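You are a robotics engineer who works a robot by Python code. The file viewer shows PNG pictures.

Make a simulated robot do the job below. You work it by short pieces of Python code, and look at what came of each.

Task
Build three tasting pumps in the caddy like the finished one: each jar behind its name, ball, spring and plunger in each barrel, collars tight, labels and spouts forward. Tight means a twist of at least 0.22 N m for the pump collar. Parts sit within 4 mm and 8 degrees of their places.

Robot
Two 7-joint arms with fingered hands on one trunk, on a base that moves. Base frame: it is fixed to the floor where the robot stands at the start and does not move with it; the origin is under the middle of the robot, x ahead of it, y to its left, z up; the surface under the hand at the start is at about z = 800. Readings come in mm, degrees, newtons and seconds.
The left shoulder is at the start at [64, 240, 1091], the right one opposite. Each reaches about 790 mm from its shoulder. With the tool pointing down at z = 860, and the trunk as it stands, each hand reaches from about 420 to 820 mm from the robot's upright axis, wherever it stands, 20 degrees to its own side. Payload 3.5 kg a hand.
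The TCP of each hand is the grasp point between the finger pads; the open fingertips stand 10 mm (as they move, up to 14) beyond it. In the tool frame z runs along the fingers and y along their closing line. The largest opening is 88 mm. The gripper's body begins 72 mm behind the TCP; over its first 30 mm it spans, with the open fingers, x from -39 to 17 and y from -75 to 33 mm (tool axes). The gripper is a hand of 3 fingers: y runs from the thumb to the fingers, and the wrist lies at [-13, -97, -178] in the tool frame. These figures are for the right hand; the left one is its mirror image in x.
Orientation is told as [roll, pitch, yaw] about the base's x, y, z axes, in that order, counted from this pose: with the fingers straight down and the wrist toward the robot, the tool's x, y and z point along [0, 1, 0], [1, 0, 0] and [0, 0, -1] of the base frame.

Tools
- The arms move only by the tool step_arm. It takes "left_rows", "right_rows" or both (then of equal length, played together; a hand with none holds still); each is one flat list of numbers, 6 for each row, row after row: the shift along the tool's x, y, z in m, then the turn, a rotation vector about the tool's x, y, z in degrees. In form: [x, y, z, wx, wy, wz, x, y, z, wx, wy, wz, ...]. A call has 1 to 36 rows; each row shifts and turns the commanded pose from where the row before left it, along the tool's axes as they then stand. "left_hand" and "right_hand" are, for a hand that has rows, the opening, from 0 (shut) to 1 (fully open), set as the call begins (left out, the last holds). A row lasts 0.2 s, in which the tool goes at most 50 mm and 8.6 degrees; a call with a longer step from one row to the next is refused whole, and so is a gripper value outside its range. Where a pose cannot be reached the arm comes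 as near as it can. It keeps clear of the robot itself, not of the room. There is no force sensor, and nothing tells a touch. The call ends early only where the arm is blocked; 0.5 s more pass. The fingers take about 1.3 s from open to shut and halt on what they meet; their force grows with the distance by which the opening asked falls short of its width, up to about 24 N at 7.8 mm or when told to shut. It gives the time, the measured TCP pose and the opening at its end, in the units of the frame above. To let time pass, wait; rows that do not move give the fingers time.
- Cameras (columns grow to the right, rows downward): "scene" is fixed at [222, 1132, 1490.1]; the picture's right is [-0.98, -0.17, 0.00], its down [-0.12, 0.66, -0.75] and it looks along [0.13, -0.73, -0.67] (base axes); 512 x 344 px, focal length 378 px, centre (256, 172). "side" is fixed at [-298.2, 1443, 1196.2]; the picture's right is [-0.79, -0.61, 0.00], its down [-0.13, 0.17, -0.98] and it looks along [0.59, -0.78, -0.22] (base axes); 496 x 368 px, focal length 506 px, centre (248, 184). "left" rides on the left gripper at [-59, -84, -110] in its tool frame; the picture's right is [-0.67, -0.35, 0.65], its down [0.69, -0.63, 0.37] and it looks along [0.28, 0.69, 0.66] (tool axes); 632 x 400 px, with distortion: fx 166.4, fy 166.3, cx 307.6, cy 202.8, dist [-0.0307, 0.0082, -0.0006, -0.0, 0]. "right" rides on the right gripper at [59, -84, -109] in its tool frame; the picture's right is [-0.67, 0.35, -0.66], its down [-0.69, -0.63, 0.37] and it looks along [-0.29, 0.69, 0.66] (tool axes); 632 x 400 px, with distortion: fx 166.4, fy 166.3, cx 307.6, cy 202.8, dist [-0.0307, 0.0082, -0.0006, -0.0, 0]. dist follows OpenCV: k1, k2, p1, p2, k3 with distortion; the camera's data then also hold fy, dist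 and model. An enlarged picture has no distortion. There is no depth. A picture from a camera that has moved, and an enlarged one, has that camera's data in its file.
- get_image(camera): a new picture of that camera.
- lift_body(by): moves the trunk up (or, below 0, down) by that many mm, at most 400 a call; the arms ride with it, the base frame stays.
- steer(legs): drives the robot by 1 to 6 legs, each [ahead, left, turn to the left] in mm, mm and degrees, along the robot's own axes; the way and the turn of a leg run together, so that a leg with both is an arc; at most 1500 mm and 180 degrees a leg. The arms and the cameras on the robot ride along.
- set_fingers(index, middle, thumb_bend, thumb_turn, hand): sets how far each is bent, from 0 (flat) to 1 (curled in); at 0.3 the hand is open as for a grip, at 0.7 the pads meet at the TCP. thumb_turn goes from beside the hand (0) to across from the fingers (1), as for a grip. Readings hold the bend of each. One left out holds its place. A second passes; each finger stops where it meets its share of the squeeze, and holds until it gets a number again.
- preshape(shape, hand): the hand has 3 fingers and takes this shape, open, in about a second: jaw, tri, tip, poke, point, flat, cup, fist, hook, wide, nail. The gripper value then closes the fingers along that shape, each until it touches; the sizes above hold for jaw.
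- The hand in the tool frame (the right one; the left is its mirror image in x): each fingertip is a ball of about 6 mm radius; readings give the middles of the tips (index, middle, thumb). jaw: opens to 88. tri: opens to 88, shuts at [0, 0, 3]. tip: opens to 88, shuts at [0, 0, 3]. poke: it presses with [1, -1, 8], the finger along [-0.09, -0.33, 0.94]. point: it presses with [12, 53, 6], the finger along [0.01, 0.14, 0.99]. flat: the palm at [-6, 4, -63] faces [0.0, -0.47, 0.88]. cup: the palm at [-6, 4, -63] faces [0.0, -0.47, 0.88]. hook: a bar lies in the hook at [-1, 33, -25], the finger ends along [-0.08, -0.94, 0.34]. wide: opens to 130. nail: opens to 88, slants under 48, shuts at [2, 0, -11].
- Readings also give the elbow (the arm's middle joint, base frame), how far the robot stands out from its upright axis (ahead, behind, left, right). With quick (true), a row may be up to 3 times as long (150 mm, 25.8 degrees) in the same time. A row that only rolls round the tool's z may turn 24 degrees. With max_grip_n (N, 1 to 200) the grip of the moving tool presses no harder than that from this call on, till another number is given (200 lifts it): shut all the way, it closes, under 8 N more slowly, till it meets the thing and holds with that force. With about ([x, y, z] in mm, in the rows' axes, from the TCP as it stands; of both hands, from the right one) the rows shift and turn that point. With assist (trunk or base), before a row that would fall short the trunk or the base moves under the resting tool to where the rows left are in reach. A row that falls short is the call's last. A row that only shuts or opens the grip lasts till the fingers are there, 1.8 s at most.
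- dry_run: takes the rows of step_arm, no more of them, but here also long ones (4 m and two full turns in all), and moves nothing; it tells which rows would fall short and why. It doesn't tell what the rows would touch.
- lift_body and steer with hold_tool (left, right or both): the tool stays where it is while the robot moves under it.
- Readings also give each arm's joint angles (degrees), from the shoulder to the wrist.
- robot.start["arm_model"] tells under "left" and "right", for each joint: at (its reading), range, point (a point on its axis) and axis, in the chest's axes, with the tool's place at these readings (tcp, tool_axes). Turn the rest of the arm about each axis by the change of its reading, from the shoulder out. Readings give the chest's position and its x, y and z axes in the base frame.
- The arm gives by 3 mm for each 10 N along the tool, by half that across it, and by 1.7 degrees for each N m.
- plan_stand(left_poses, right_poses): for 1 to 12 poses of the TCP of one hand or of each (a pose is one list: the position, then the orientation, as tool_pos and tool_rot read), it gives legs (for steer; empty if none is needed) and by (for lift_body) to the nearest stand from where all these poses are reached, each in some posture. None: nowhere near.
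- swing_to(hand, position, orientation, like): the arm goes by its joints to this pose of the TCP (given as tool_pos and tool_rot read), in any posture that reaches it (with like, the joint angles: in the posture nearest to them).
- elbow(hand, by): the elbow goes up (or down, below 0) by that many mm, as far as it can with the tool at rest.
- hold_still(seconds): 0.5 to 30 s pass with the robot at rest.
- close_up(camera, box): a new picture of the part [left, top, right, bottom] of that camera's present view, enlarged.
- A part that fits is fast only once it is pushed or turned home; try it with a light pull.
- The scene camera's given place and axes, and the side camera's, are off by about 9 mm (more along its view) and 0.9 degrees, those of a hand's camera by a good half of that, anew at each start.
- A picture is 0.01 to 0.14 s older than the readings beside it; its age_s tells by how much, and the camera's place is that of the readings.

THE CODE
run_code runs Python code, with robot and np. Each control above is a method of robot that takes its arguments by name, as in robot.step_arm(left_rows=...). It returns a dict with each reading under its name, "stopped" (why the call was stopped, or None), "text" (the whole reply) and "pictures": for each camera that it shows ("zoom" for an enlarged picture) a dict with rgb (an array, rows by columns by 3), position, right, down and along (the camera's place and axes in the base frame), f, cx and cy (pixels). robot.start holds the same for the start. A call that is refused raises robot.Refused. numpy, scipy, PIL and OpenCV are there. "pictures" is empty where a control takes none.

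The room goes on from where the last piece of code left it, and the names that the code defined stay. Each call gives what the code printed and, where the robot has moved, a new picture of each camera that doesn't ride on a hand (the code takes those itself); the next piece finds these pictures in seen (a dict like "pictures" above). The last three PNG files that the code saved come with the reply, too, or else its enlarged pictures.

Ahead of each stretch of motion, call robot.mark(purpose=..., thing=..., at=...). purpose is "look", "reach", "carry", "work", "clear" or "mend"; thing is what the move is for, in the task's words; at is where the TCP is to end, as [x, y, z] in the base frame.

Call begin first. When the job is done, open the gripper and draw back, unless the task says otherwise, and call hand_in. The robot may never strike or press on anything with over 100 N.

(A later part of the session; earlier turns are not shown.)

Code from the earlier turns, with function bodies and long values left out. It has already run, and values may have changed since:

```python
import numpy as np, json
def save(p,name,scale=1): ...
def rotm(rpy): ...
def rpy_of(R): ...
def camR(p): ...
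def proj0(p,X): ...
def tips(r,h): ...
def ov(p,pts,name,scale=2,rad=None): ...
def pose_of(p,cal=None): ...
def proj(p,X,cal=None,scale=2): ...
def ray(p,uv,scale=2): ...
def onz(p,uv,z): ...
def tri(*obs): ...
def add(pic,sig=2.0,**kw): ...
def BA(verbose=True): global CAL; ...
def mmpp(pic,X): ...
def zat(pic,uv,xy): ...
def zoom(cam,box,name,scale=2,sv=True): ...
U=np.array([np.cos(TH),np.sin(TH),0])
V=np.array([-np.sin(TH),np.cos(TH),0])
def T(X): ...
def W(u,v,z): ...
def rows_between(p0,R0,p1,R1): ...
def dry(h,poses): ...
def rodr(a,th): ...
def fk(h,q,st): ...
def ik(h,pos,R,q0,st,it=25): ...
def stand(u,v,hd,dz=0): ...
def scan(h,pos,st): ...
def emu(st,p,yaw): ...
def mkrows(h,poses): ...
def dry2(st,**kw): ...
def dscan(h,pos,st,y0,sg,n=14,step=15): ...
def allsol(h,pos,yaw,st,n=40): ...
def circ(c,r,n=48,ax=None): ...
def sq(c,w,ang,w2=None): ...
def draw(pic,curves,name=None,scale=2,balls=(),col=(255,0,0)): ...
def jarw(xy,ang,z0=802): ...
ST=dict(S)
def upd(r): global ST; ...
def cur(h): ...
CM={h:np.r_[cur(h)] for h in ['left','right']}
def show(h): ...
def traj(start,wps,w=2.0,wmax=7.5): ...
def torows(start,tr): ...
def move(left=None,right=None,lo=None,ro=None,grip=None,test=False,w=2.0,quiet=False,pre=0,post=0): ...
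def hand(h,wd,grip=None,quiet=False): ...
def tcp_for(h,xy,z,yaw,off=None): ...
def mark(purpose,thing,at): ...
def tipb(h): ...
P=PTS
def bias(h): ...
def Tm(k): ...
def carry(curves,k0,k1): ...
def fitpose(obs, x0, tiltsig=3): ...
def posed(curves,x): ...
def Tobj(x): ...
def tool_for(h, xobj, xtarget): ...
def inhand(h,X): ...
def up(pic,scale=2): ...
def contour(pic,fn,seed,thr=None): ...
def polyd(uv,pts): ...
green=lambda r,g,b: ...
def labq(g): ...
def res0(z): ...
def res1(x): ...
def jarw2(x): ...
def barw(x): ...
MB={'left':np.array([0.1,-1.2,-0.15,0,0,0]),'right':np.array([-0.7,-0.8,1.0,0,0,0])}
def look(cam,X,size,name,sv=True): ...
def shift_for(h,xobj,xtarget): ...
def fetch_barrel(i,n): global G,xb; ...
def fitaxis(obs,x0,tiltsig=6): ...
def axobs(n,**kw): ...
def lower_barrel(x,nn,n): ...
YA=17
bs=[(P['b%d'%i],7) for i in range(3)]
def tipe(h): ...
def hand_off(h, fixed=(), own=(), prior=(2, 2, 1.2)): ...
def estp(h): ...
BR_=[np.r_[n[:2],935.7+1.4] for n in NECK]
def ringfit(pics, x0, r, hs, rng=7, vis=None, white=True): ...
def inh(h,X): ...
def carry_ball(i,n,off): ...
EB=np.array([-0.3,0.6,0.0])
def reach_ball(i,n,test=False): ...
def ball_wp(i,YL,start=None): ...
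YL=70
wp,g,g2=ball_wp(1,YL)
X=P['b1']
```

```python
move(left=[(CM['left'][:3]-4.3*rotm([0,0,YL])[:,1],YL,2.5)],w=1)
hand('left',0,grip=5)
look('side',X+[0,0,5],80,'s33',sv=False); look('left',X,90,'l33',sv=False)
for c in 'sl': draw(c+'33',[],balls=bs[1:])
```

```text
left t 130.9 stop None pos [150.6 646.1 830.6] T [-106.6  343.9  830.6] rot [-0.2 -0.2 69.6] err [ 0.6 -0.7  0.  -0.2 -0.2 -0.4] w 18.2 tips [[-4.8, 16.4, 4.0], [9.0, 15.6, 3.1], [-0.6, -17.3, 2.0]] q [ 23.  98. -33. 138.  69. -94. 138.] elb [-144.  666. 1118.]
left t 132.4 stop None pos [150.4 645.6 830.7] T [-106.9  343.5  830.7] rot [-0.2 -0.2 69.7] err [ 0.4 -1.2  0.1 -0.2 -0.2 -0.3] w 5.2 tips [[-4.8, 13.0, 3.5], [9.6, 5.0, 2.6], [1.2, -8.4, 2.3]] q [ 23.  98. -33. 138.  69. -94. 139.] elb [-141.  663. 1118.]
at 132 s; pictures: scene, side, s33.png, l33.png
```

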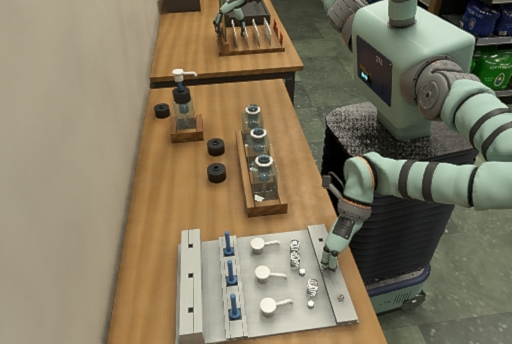

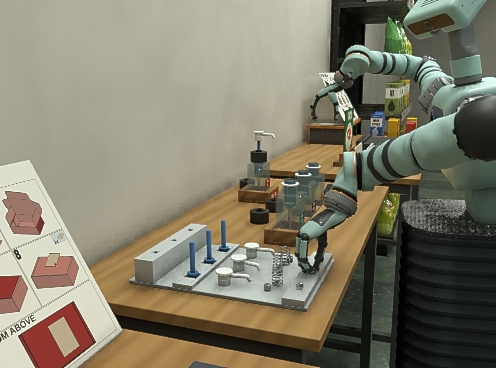

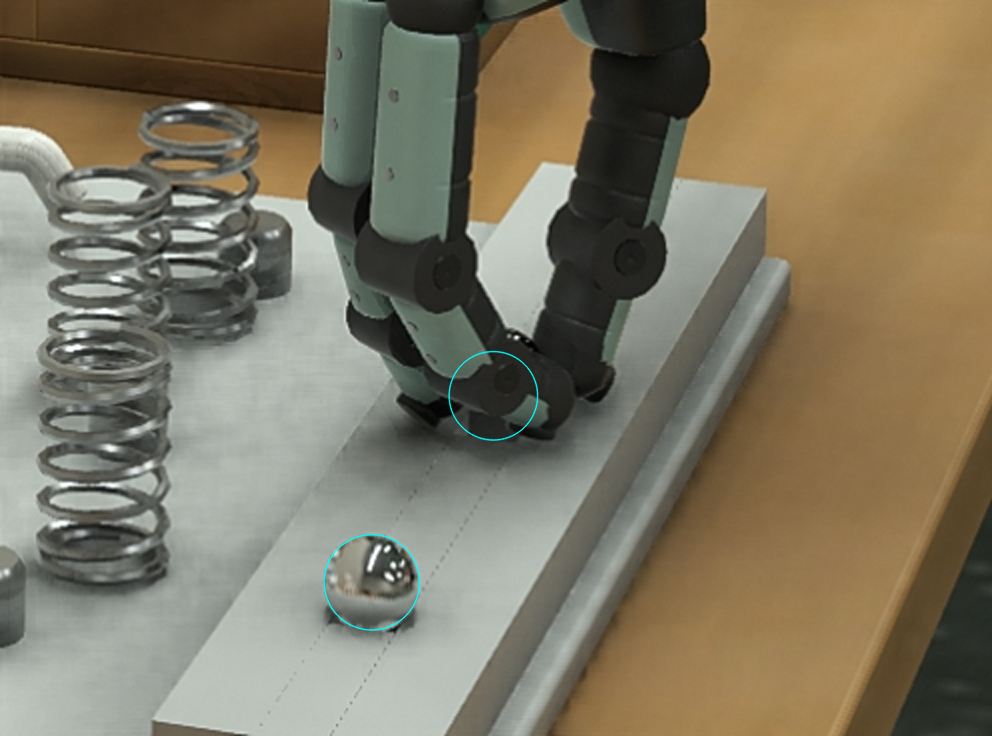

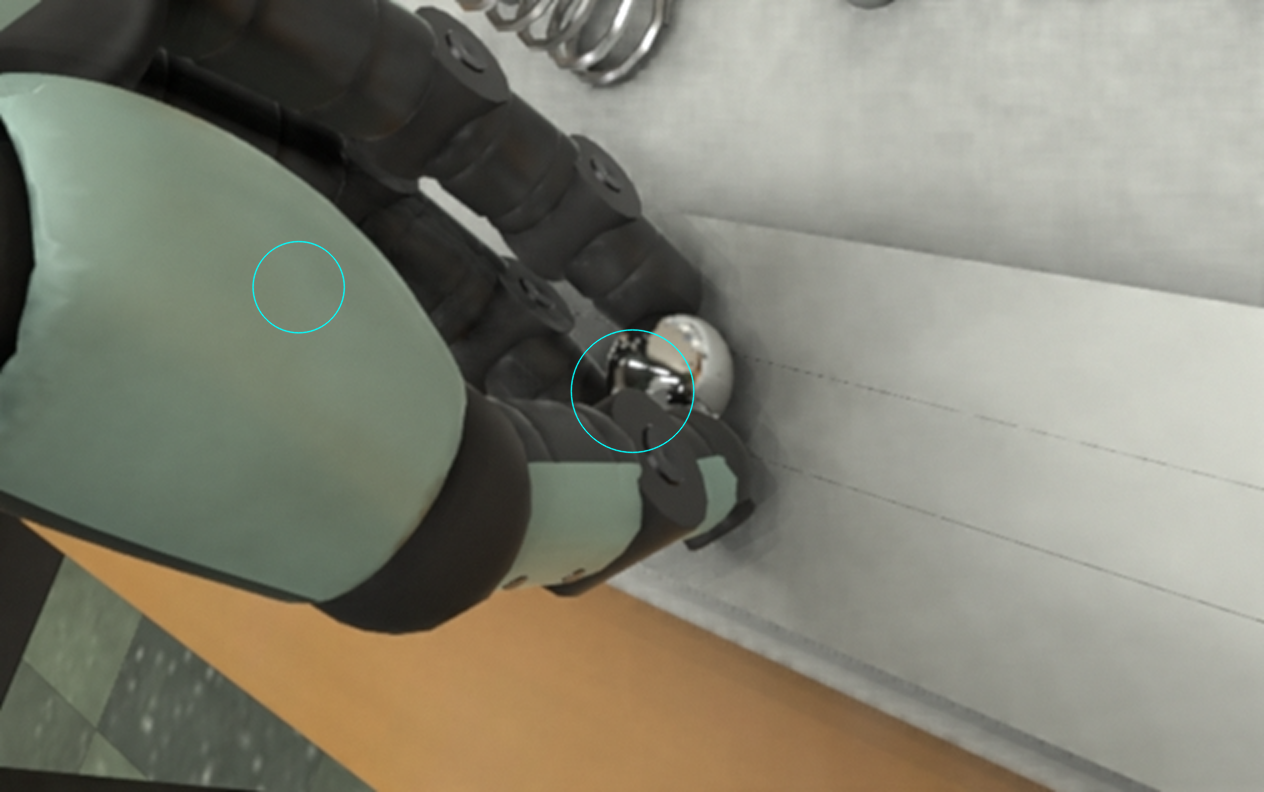

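```python
mark('carry','ball',tcp_for('left',BR_[1],961.5,YA))
move(left=[(CM['left'][:3]+[0,0,4],YL,2)],w=1)
look('side',X+[0,0,5],80,'s34',sv=False); look('left',X,90,'l34',sv=False); look('scene',X+[0,0,5],80,'c34',sv=False)
for c in 'csl': draw(c+'34',[],balls=bs[1:])
```

```text
left t 133.5 stop None pos [150.1 644.9 831.7] T [-107.4  342.9  831.7] rot [-0.2 -0.1 69.6] err [ 0.1 -1.9 -2.9 -0.2 -0.1 -0.4] w 5.2 tips [[-4.8, 13.0, 3.5], [9.6, 5.0, 2.6], [1.2, -8.4, 2.3]] q [ 24.  98. -33. 138.  70. -94. 139.] elb [-140.  665. 1120.]
at 133 s; pictures: scene, side, c34.png, s34.png, l34.png
```

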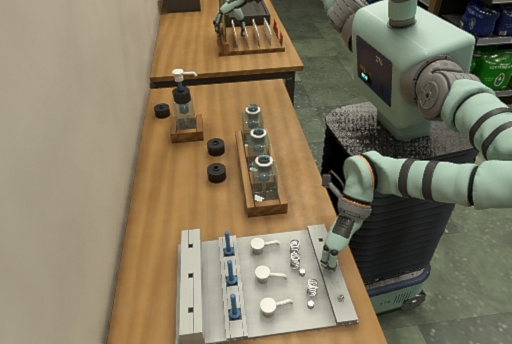

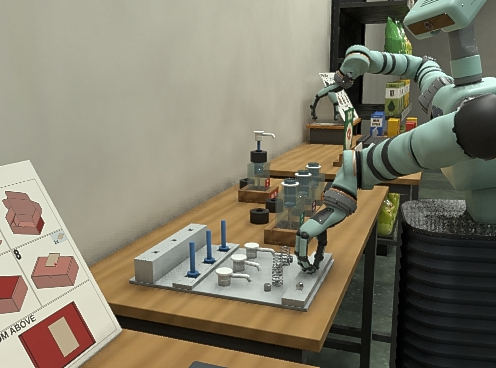

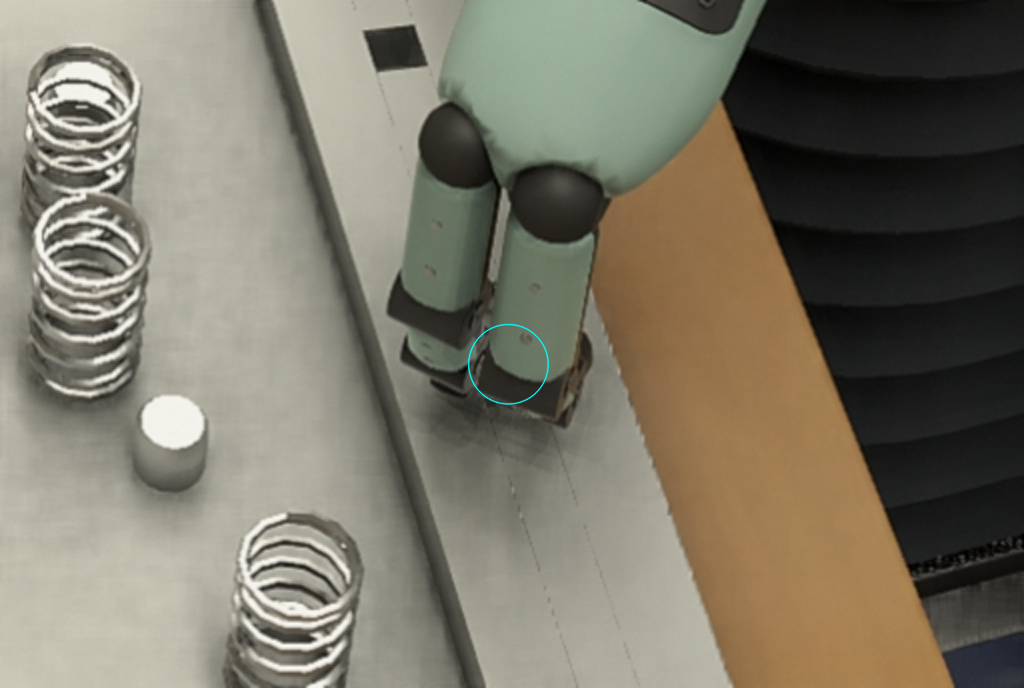

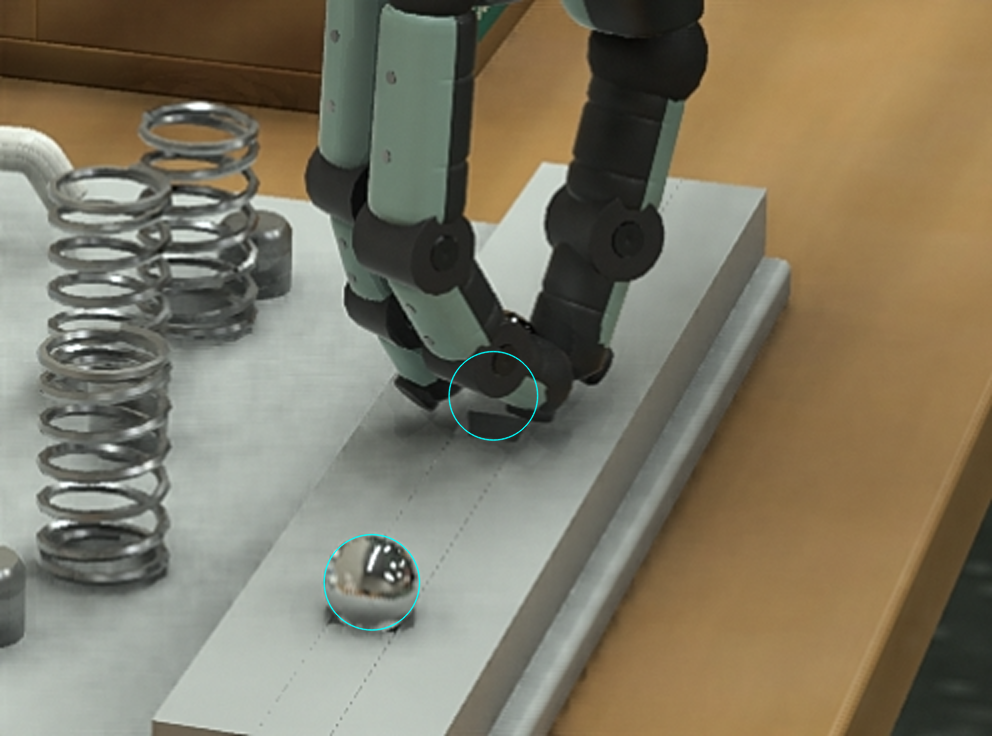

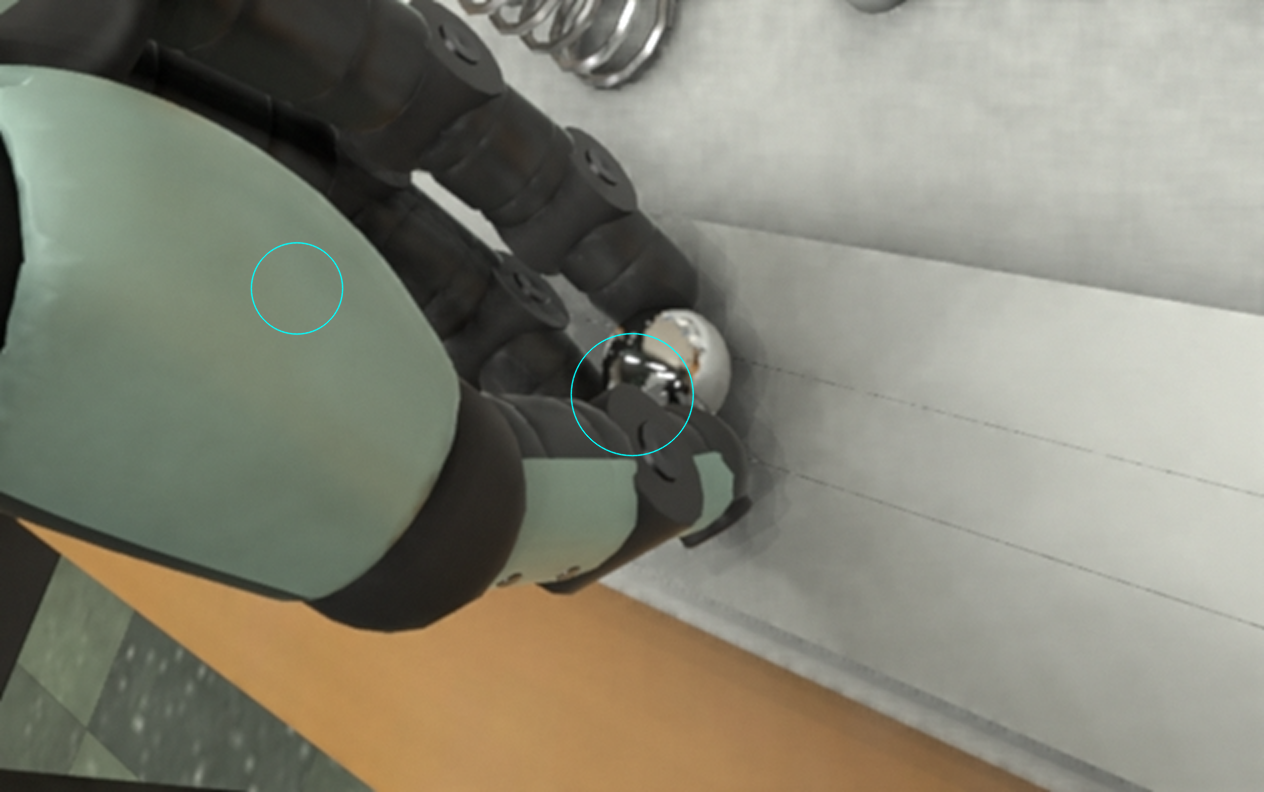

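```python
def carry_ball(i,n,off):
    k=tcp_for('left',BR_[i],962,YA,[off[0],off[1],0])-MB['left'][:3]
    mark('carry','ball',k); p=CM['left'][:3].copy(); t=T(p); y0=CM['left'][5]
    wp=[(p+[0,0,24],y0,12),(W(-25,t[1]-50,955),(y0*2+YA)/3,32)]
    if i<2: wp+=[(W(0,180,988),(y0+2*YA)/3,34)]
    wp+=[(k+[0,0,26]+35*V,YA,34),(k+[0,0,12],YA,16),(k,YA,8)]
    move(left=wp,w=2.5)
    X=BR_[i]+[0,0,15]
    look('scene',X,80,'c'+n,sv=False); look('side',X,80,'s'+n,sv=False); look('left',X,90,'l'+n,sv=False)
    for c in 'csl': draw(c+n,[circ(BR_[i]+[0,0,10.3],r) for r in(15,11.7)],balls=[(BR_[i]+[0,0,20.5],7)])
carry_ball(1,'35',[-1.2,2.0])
```

```text
left t 138.5 stop None pos [349.7 349.6 961.7] T [ -2.    2.5 961.7] rot [-0.3  0.3 17. ] err [ 1.1 -0.5 -0.1 -0.3  0.3  0. ] w 4.3 tips [[-4.8, 13.0, 3.5], [9.6, 5.0, 2.6], [-0.9, -9.2, 2.3]] q [  85.   44.  -54.  128.  101. -129.  130.] elb [ 154.  593. 1067.]
at 139 s; pictures: scene, side, c35.png, s35.png, l35.png
```

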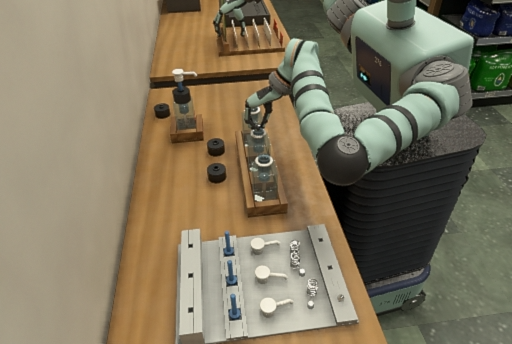

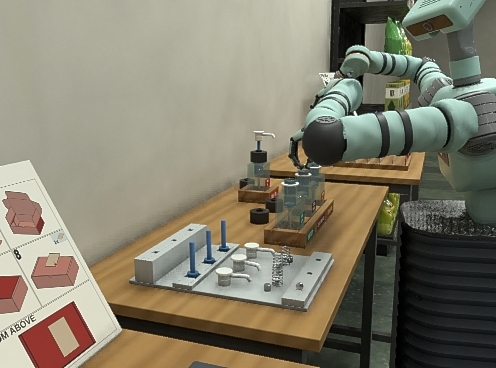

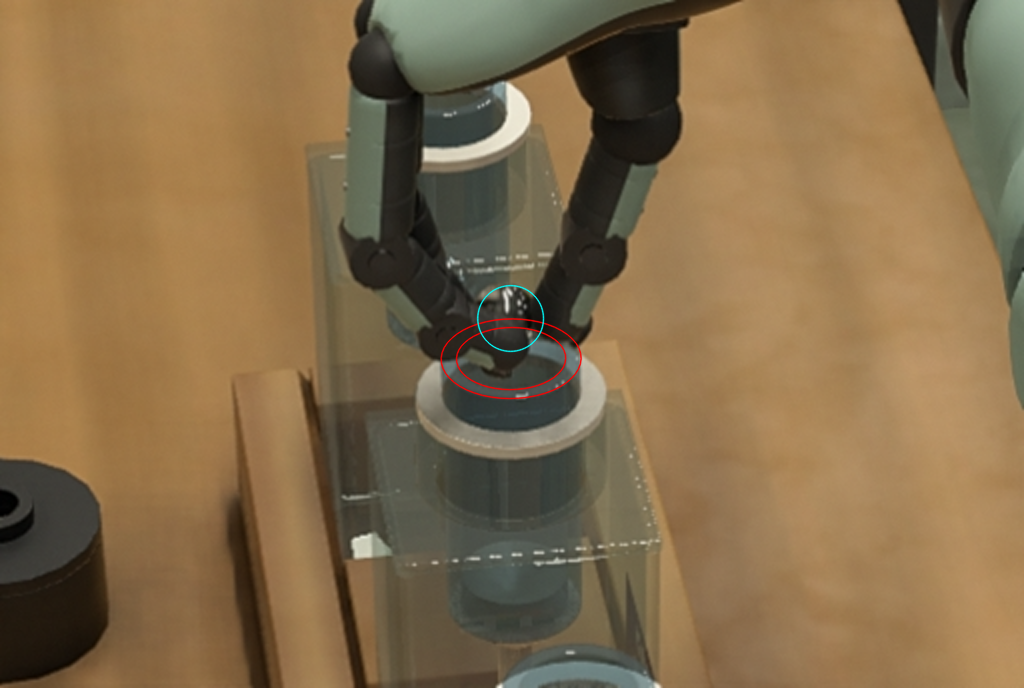

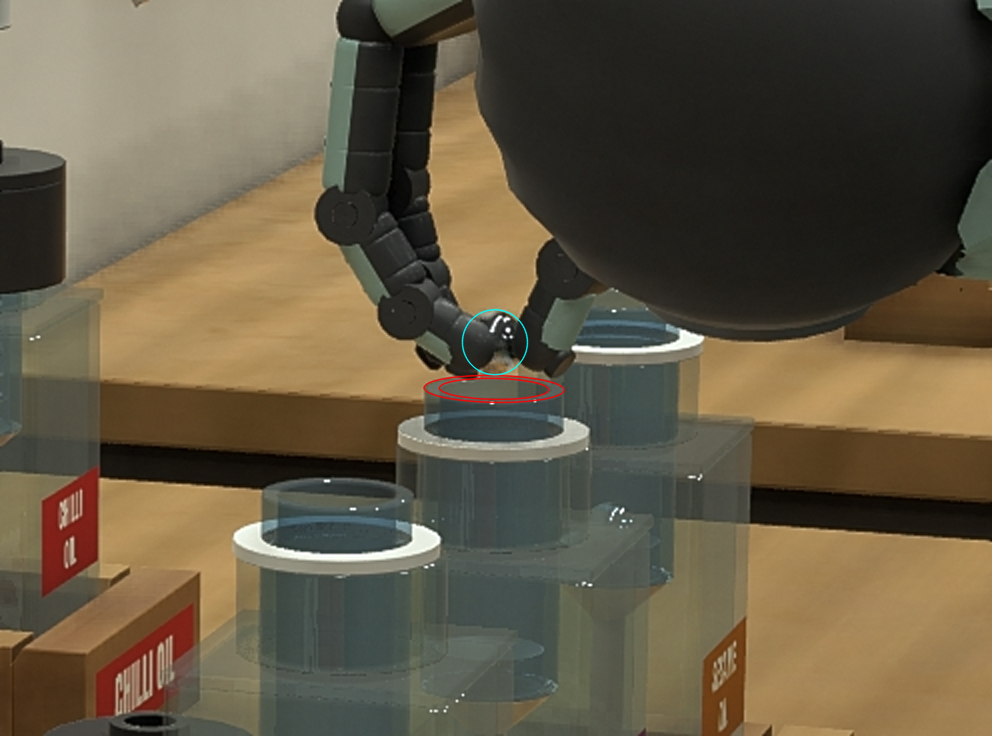

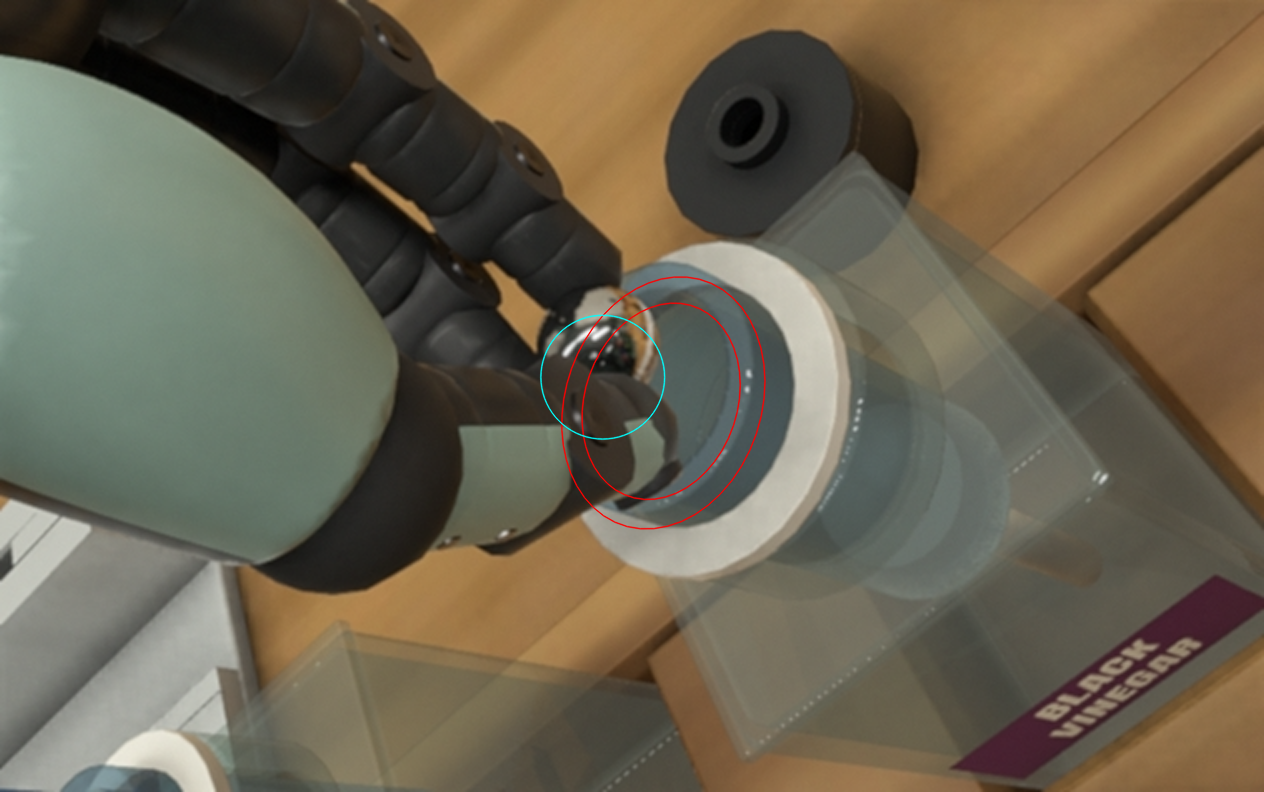

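```python
hand('left',19,quiet=True)
look('scene',BR_[1]-[0,0,20],100,'c36')
EB=np.array([-0.3,-0.3,-0.3])
wp,g,g2=ball_wp(2,YL); mark('reach','ball',g2)
wp[1]=(W(5,260,985),45,40)
move(left=wp[:5])
X=P['b2']
look('side',X+[0,0,5],80,'s37',sv=False); look('left',X,90,'l37',sv=False)
for c in 'sl': draw(c+'37',[],balls=bs[2:]+tipe('left'))
print(inh('left',X).round(1))
```

```text
left t 145.4 stop None pos [131.3 722.  831.6] T [-103.1  422.2  831.6] rot [-0.2  0.2 69.7] err [ 1.6 -1.9  0.7 -0.2  0.2 -0.3] w 18.1 tips [[-5.1, 15.4, 2.3], [9.4, 15.1, 2.9], [0.9, -16.5, 3.9]] q [ 16. 111. -34. 127.  62. -66. 125.] elb [-147.  650. 1177.]
[3.9 2.6 5.4]
at 145 s; pictures: scene, side, c36.png, s37.png, l37.png
```

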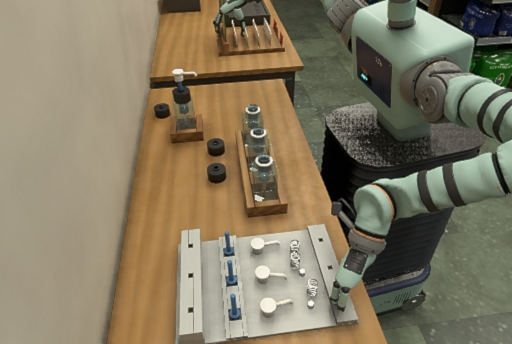

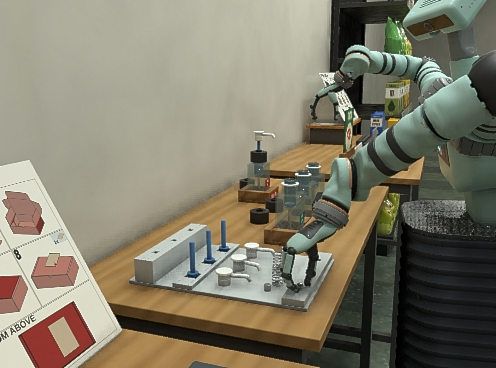

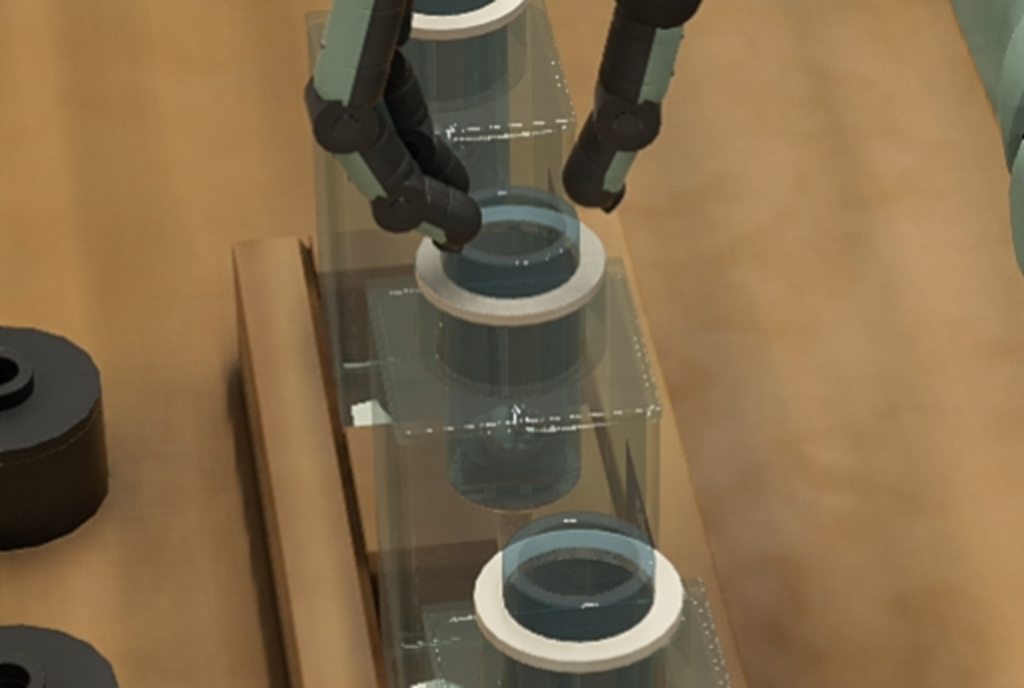

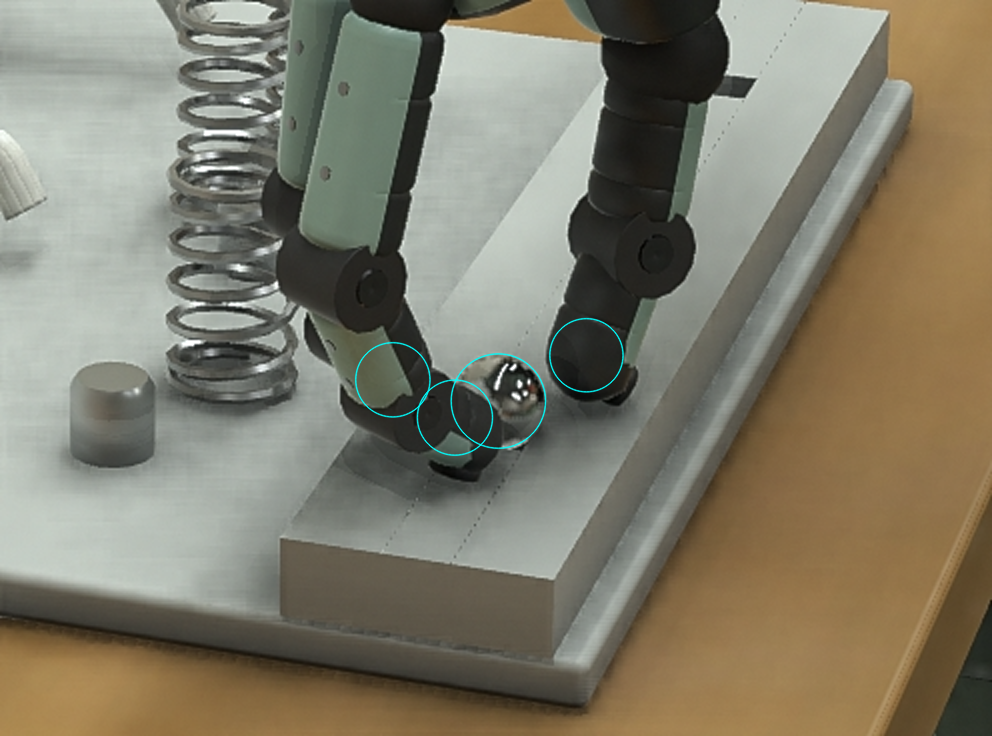

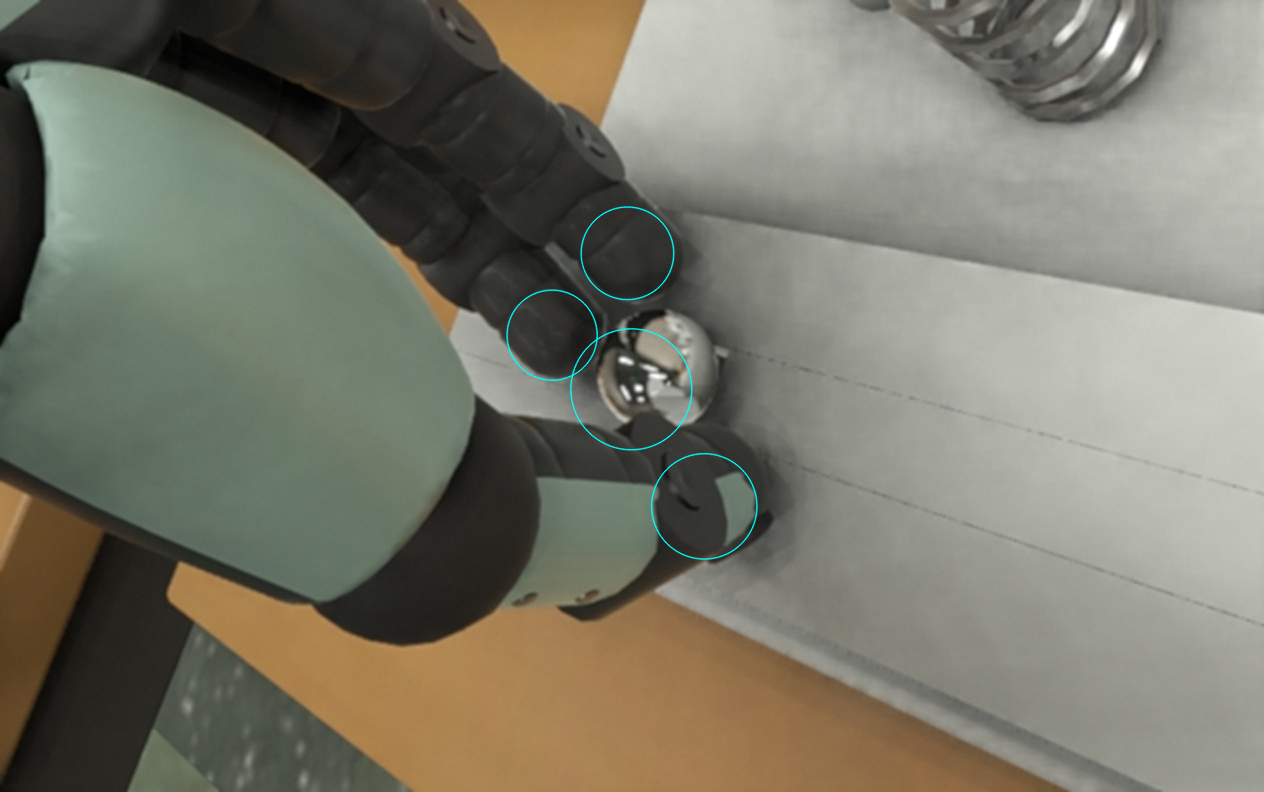

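```python
def own(pic,uv,z,h='left'):
    t,d=ray(pic,uv); k=estp(h); R=rotm(k[3:]); t=R.T@(t-k[:3]); d=R.T@d; return (t+d*(z-t[2])/d[2]).round(1)
bi,ti,tm=own('l37',(658,369),4.8),own('l37',(632,254),3.2),own('l37',(552,333),3.2); print(bi,ti,tm)
dx=bi[0]-(ti[0]+tm[0])/2; print(dx)
R=rotm([0,0,YL])
move(left=[(CM['left'][:3]-4.6*R[:,1]+np.clip(dx,-2,2)*R[:,0],YL,2.5)],w=1)
hand('left',0,grip=5)
mark('carry','ball',tcp_for('left',BR_[2],961.5,YA))
look('side',X+[0,0,5],80,'s38',sv=False); look('left',X,90,'l38',sv=False)
for c in 'sl': draw(c+'38',[],balls=bs[2:])
```

```text
[-0.7  1.6  4.8] [-5.2 15.6  3.2] [ 9.5 15.7  3.2]
-2.8499999999999996
left t 146.5 stop None pos [131.1 718.5 831.6] T [-104.3  418.9  831.6] rot [-0.2  0.1 69.7] err [ 1.1 -0.4  0.7 -0.2  0.1 -0.3] w 19.1 tips [[-5.1, 15.4, 2.3], [9.1, 15.9, 3.7], [0.2, -15.9, 1.5]] q [ 16. 111. -34. 128.  63. -67. 126.] elb [-148.  650. 1177.]
left t 147.2 stop None pos [131.6 719.3 831.5] T [-103.6  419.5  831.5] rot [-0.2  0.  69.7] err [ 1.6  0.4  0.6 -0.2  0.  -0.3] w 7.8 tips [[-4.8, 9.2, 3.9], [8.7, 14.0, 3.9], [0.3, -11.2, 3.2]] q [ 16. 111. -34. 128.  63. -67. 126.] elb [-148.  650. 1178.]
at 147 s; pictures: scene, side, s38.png, l38.png
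```

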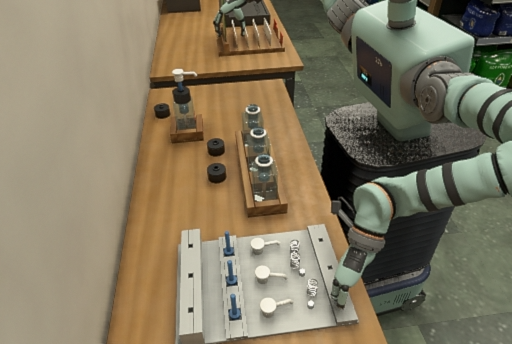

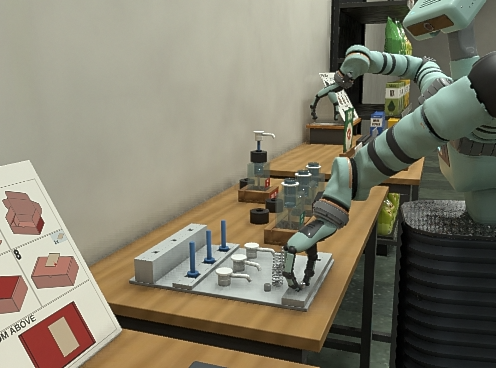

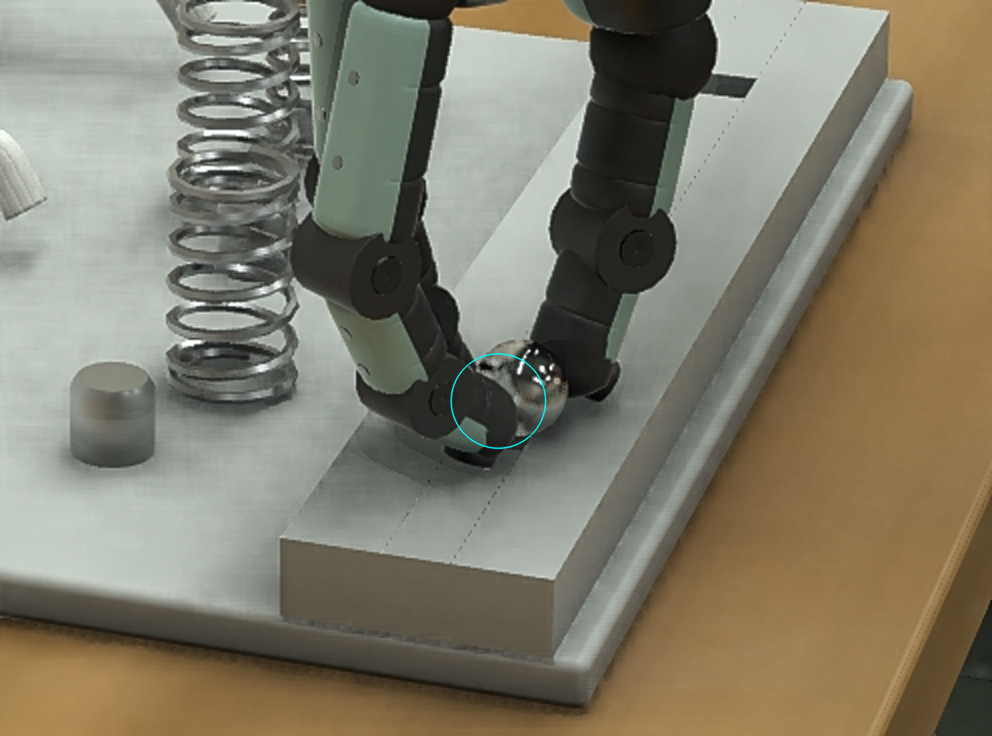

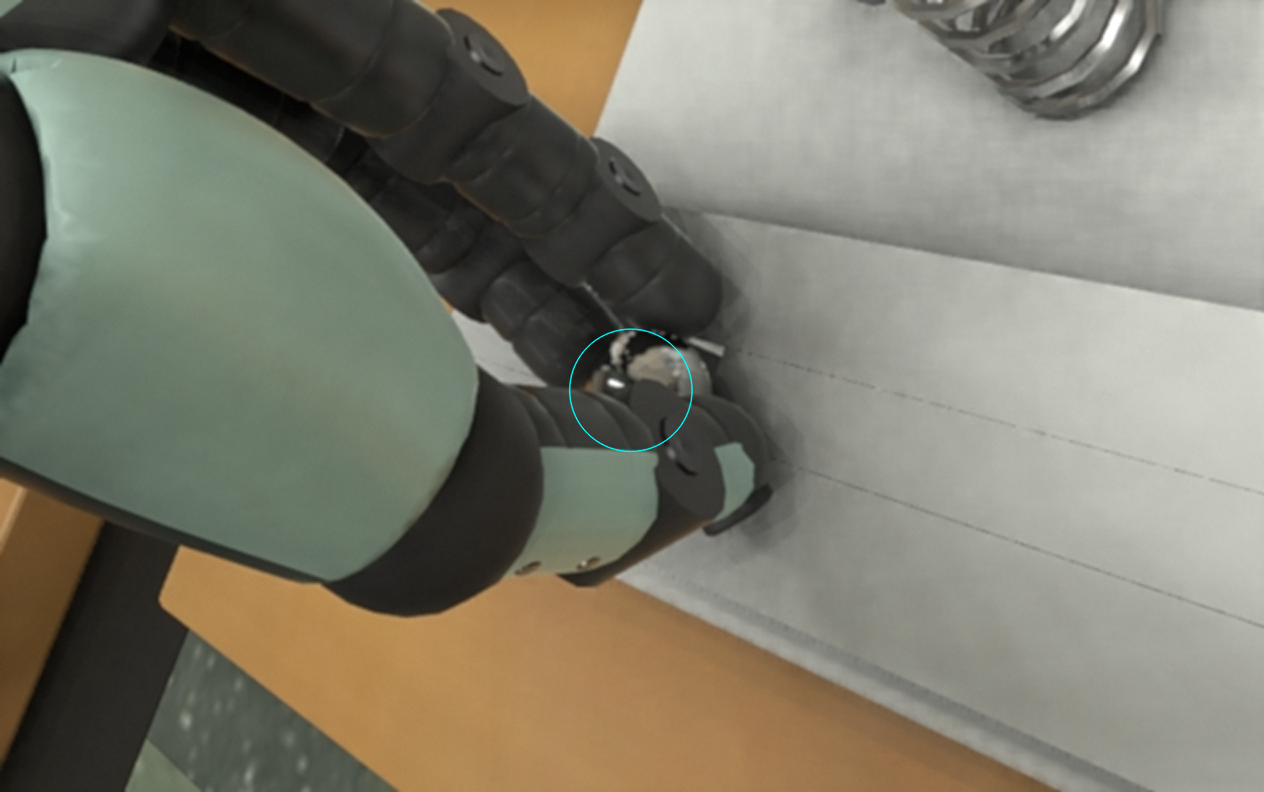

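```python
move(left=[(CM['left'][:3]+[0,0,3.0],YL,1)],w=1,pre=1)
look('side',X+[0,0,5],80,'s39',sv=False); look('left',X,90,'l39',sv=False)
for c in 'sl': draw(c+'39',[],balls=bs[2:])
```

```text
left t 148.7 stop None pos [131.3 718.6 833.2] T [-104.   418.9  833.2] rot [-0.2  0.1 69.7] err [ 1.3 -0.3 -0.7 -0.2  0.1 -0.3] w 4.7 tips [[-4.2, 5.1, 2.8], [8.1, 12.0, 4.2], [0.2, -9.5, 3.1]] q [ 16. 112. -33. 128.  63. -67. 126.] elb [-152.  647. 1184.]
at 149 s; pictures: scene, side, s39.png, l39.png
```

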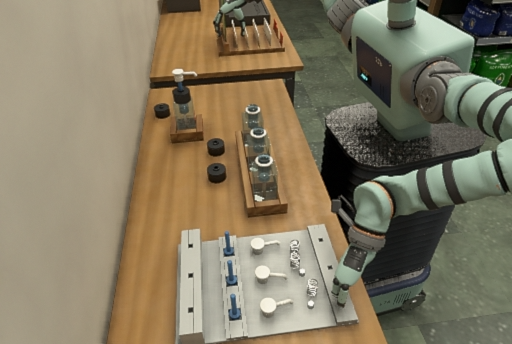

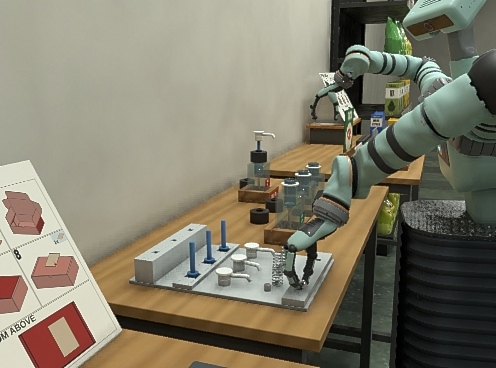

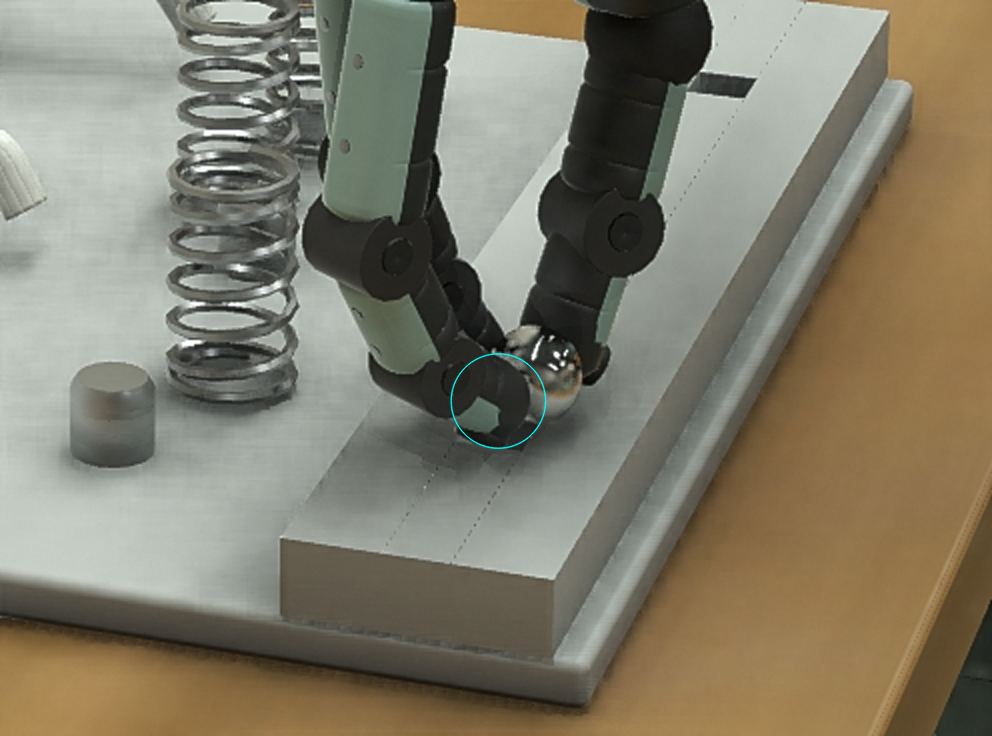

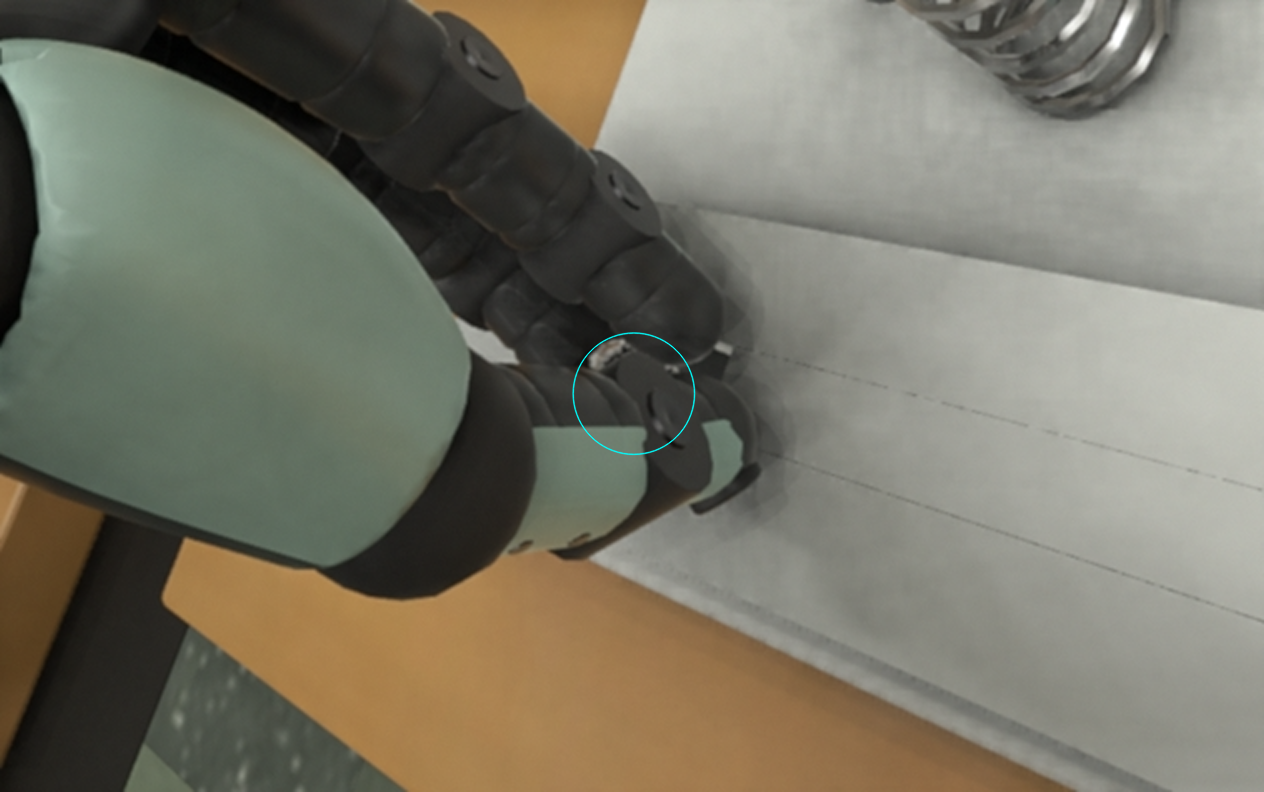

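```python
R=rotm([0,0,YL]); p=CM['left'][:3]-3.8*R[:,0]+4.3*R[:,1]
mark('mend','ball',p-[0,0,2.3])
move(left=[(p-[0,0,1.0],YL,3),(p-[0,0,2.3],YL,2)],w=1)
look('side',X+[0,0,5],80,'s40',sv=False); look('left',X,90,'l40',sv=False)
for c in 'sl': draw(c+'40',[],balls=bs[2:])
```

```text
left t 149.8 stop None pos [135.9 721.9 830. ] T [-98.7 420.8 830. ] rot [-0.2  0.1 69.7] err [ 0.8  0.2 -1.6 -0.2  0.1 -0.3] w 4.9 tips [[-4.2, 5.1, 2.8], [9.8, 12.1, 4.1], [0.2, -9.5, 3.1]] q [ 17. 109. -33. 127.  64. -68. 125.] elb [-153.  653. 1170.]
at 150 s; pictures: scene, side, s40.png, l40.png
```

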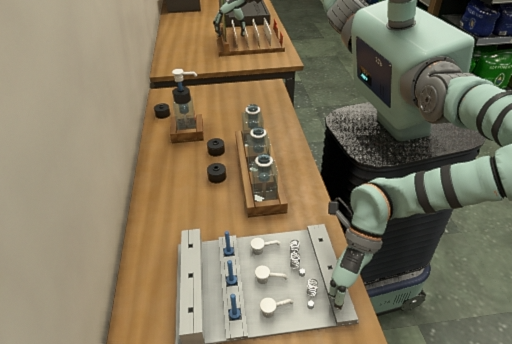

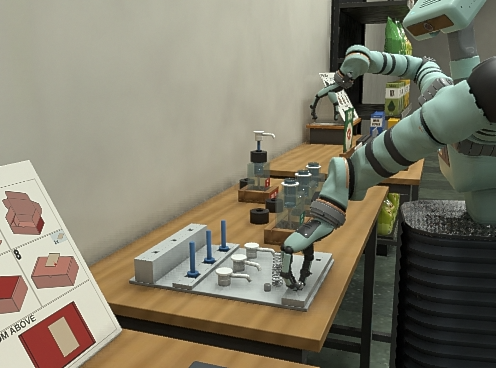

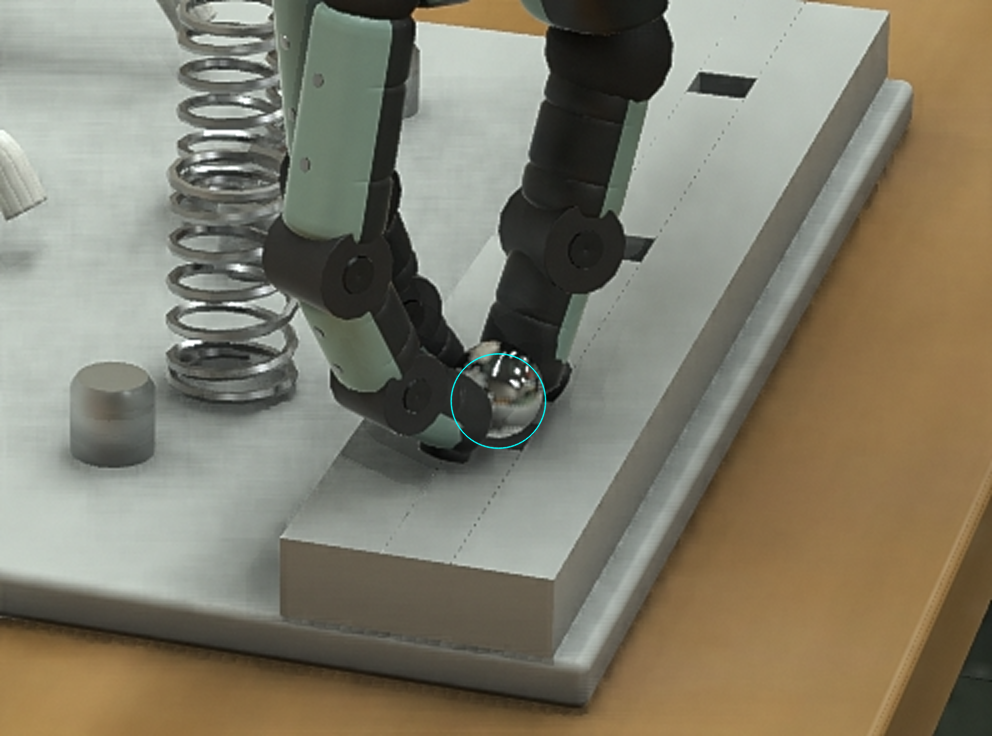

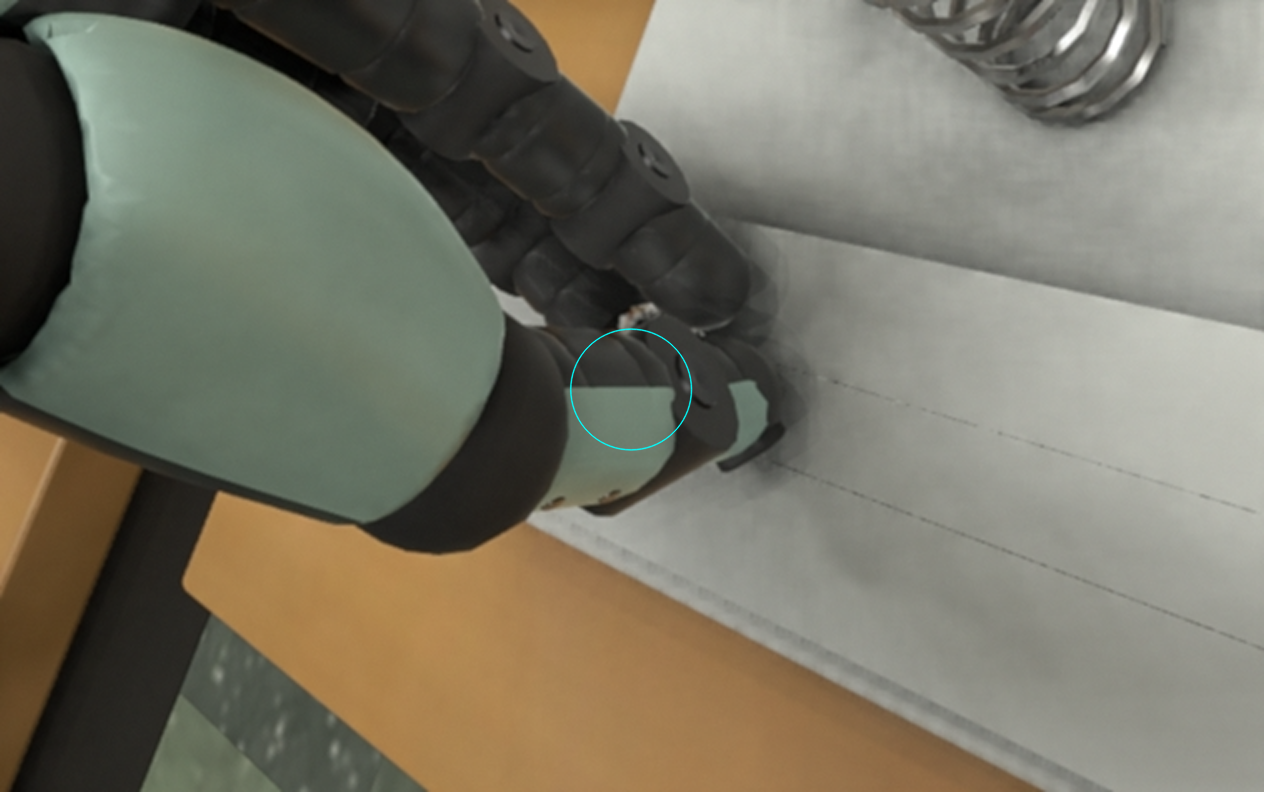

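```python
hand('left',18,quiet=True)
p=CM['left'][:3].copy()
move(left=[(p+3.4*R[:,0]-2.0*R[:,1],YL,3),(p+3.4*R[:,0]-7.6*R[:,1],YL,2.5)],w=1)
look('side',X+[0,0,5],80,'s41',sv=False); look('left',X,90,'l41',sv=False)
for c in 'sl': draw(c+'41',[],balls=bs[2:])
```

```text
left t 152.8 stop None pos [130.1 715.1 829.7] T [-106.2  415.9  829.7] rot [-0.2  0.1 69.7] err [ 0.8 -0.6 -1.9 -0.2  0.1 -0.3] w 17.9 tips [[-4.3, 16.3, 3.9], [9.0, 15.0, 2.7], [0.4, -15.6, 2.8]] q [ 16. 111. -33. 128.  62. -67. 127.] elb [-151.  648. 1177.]
at 153 s; pictures: scene, side, s41.png, l41.png
```

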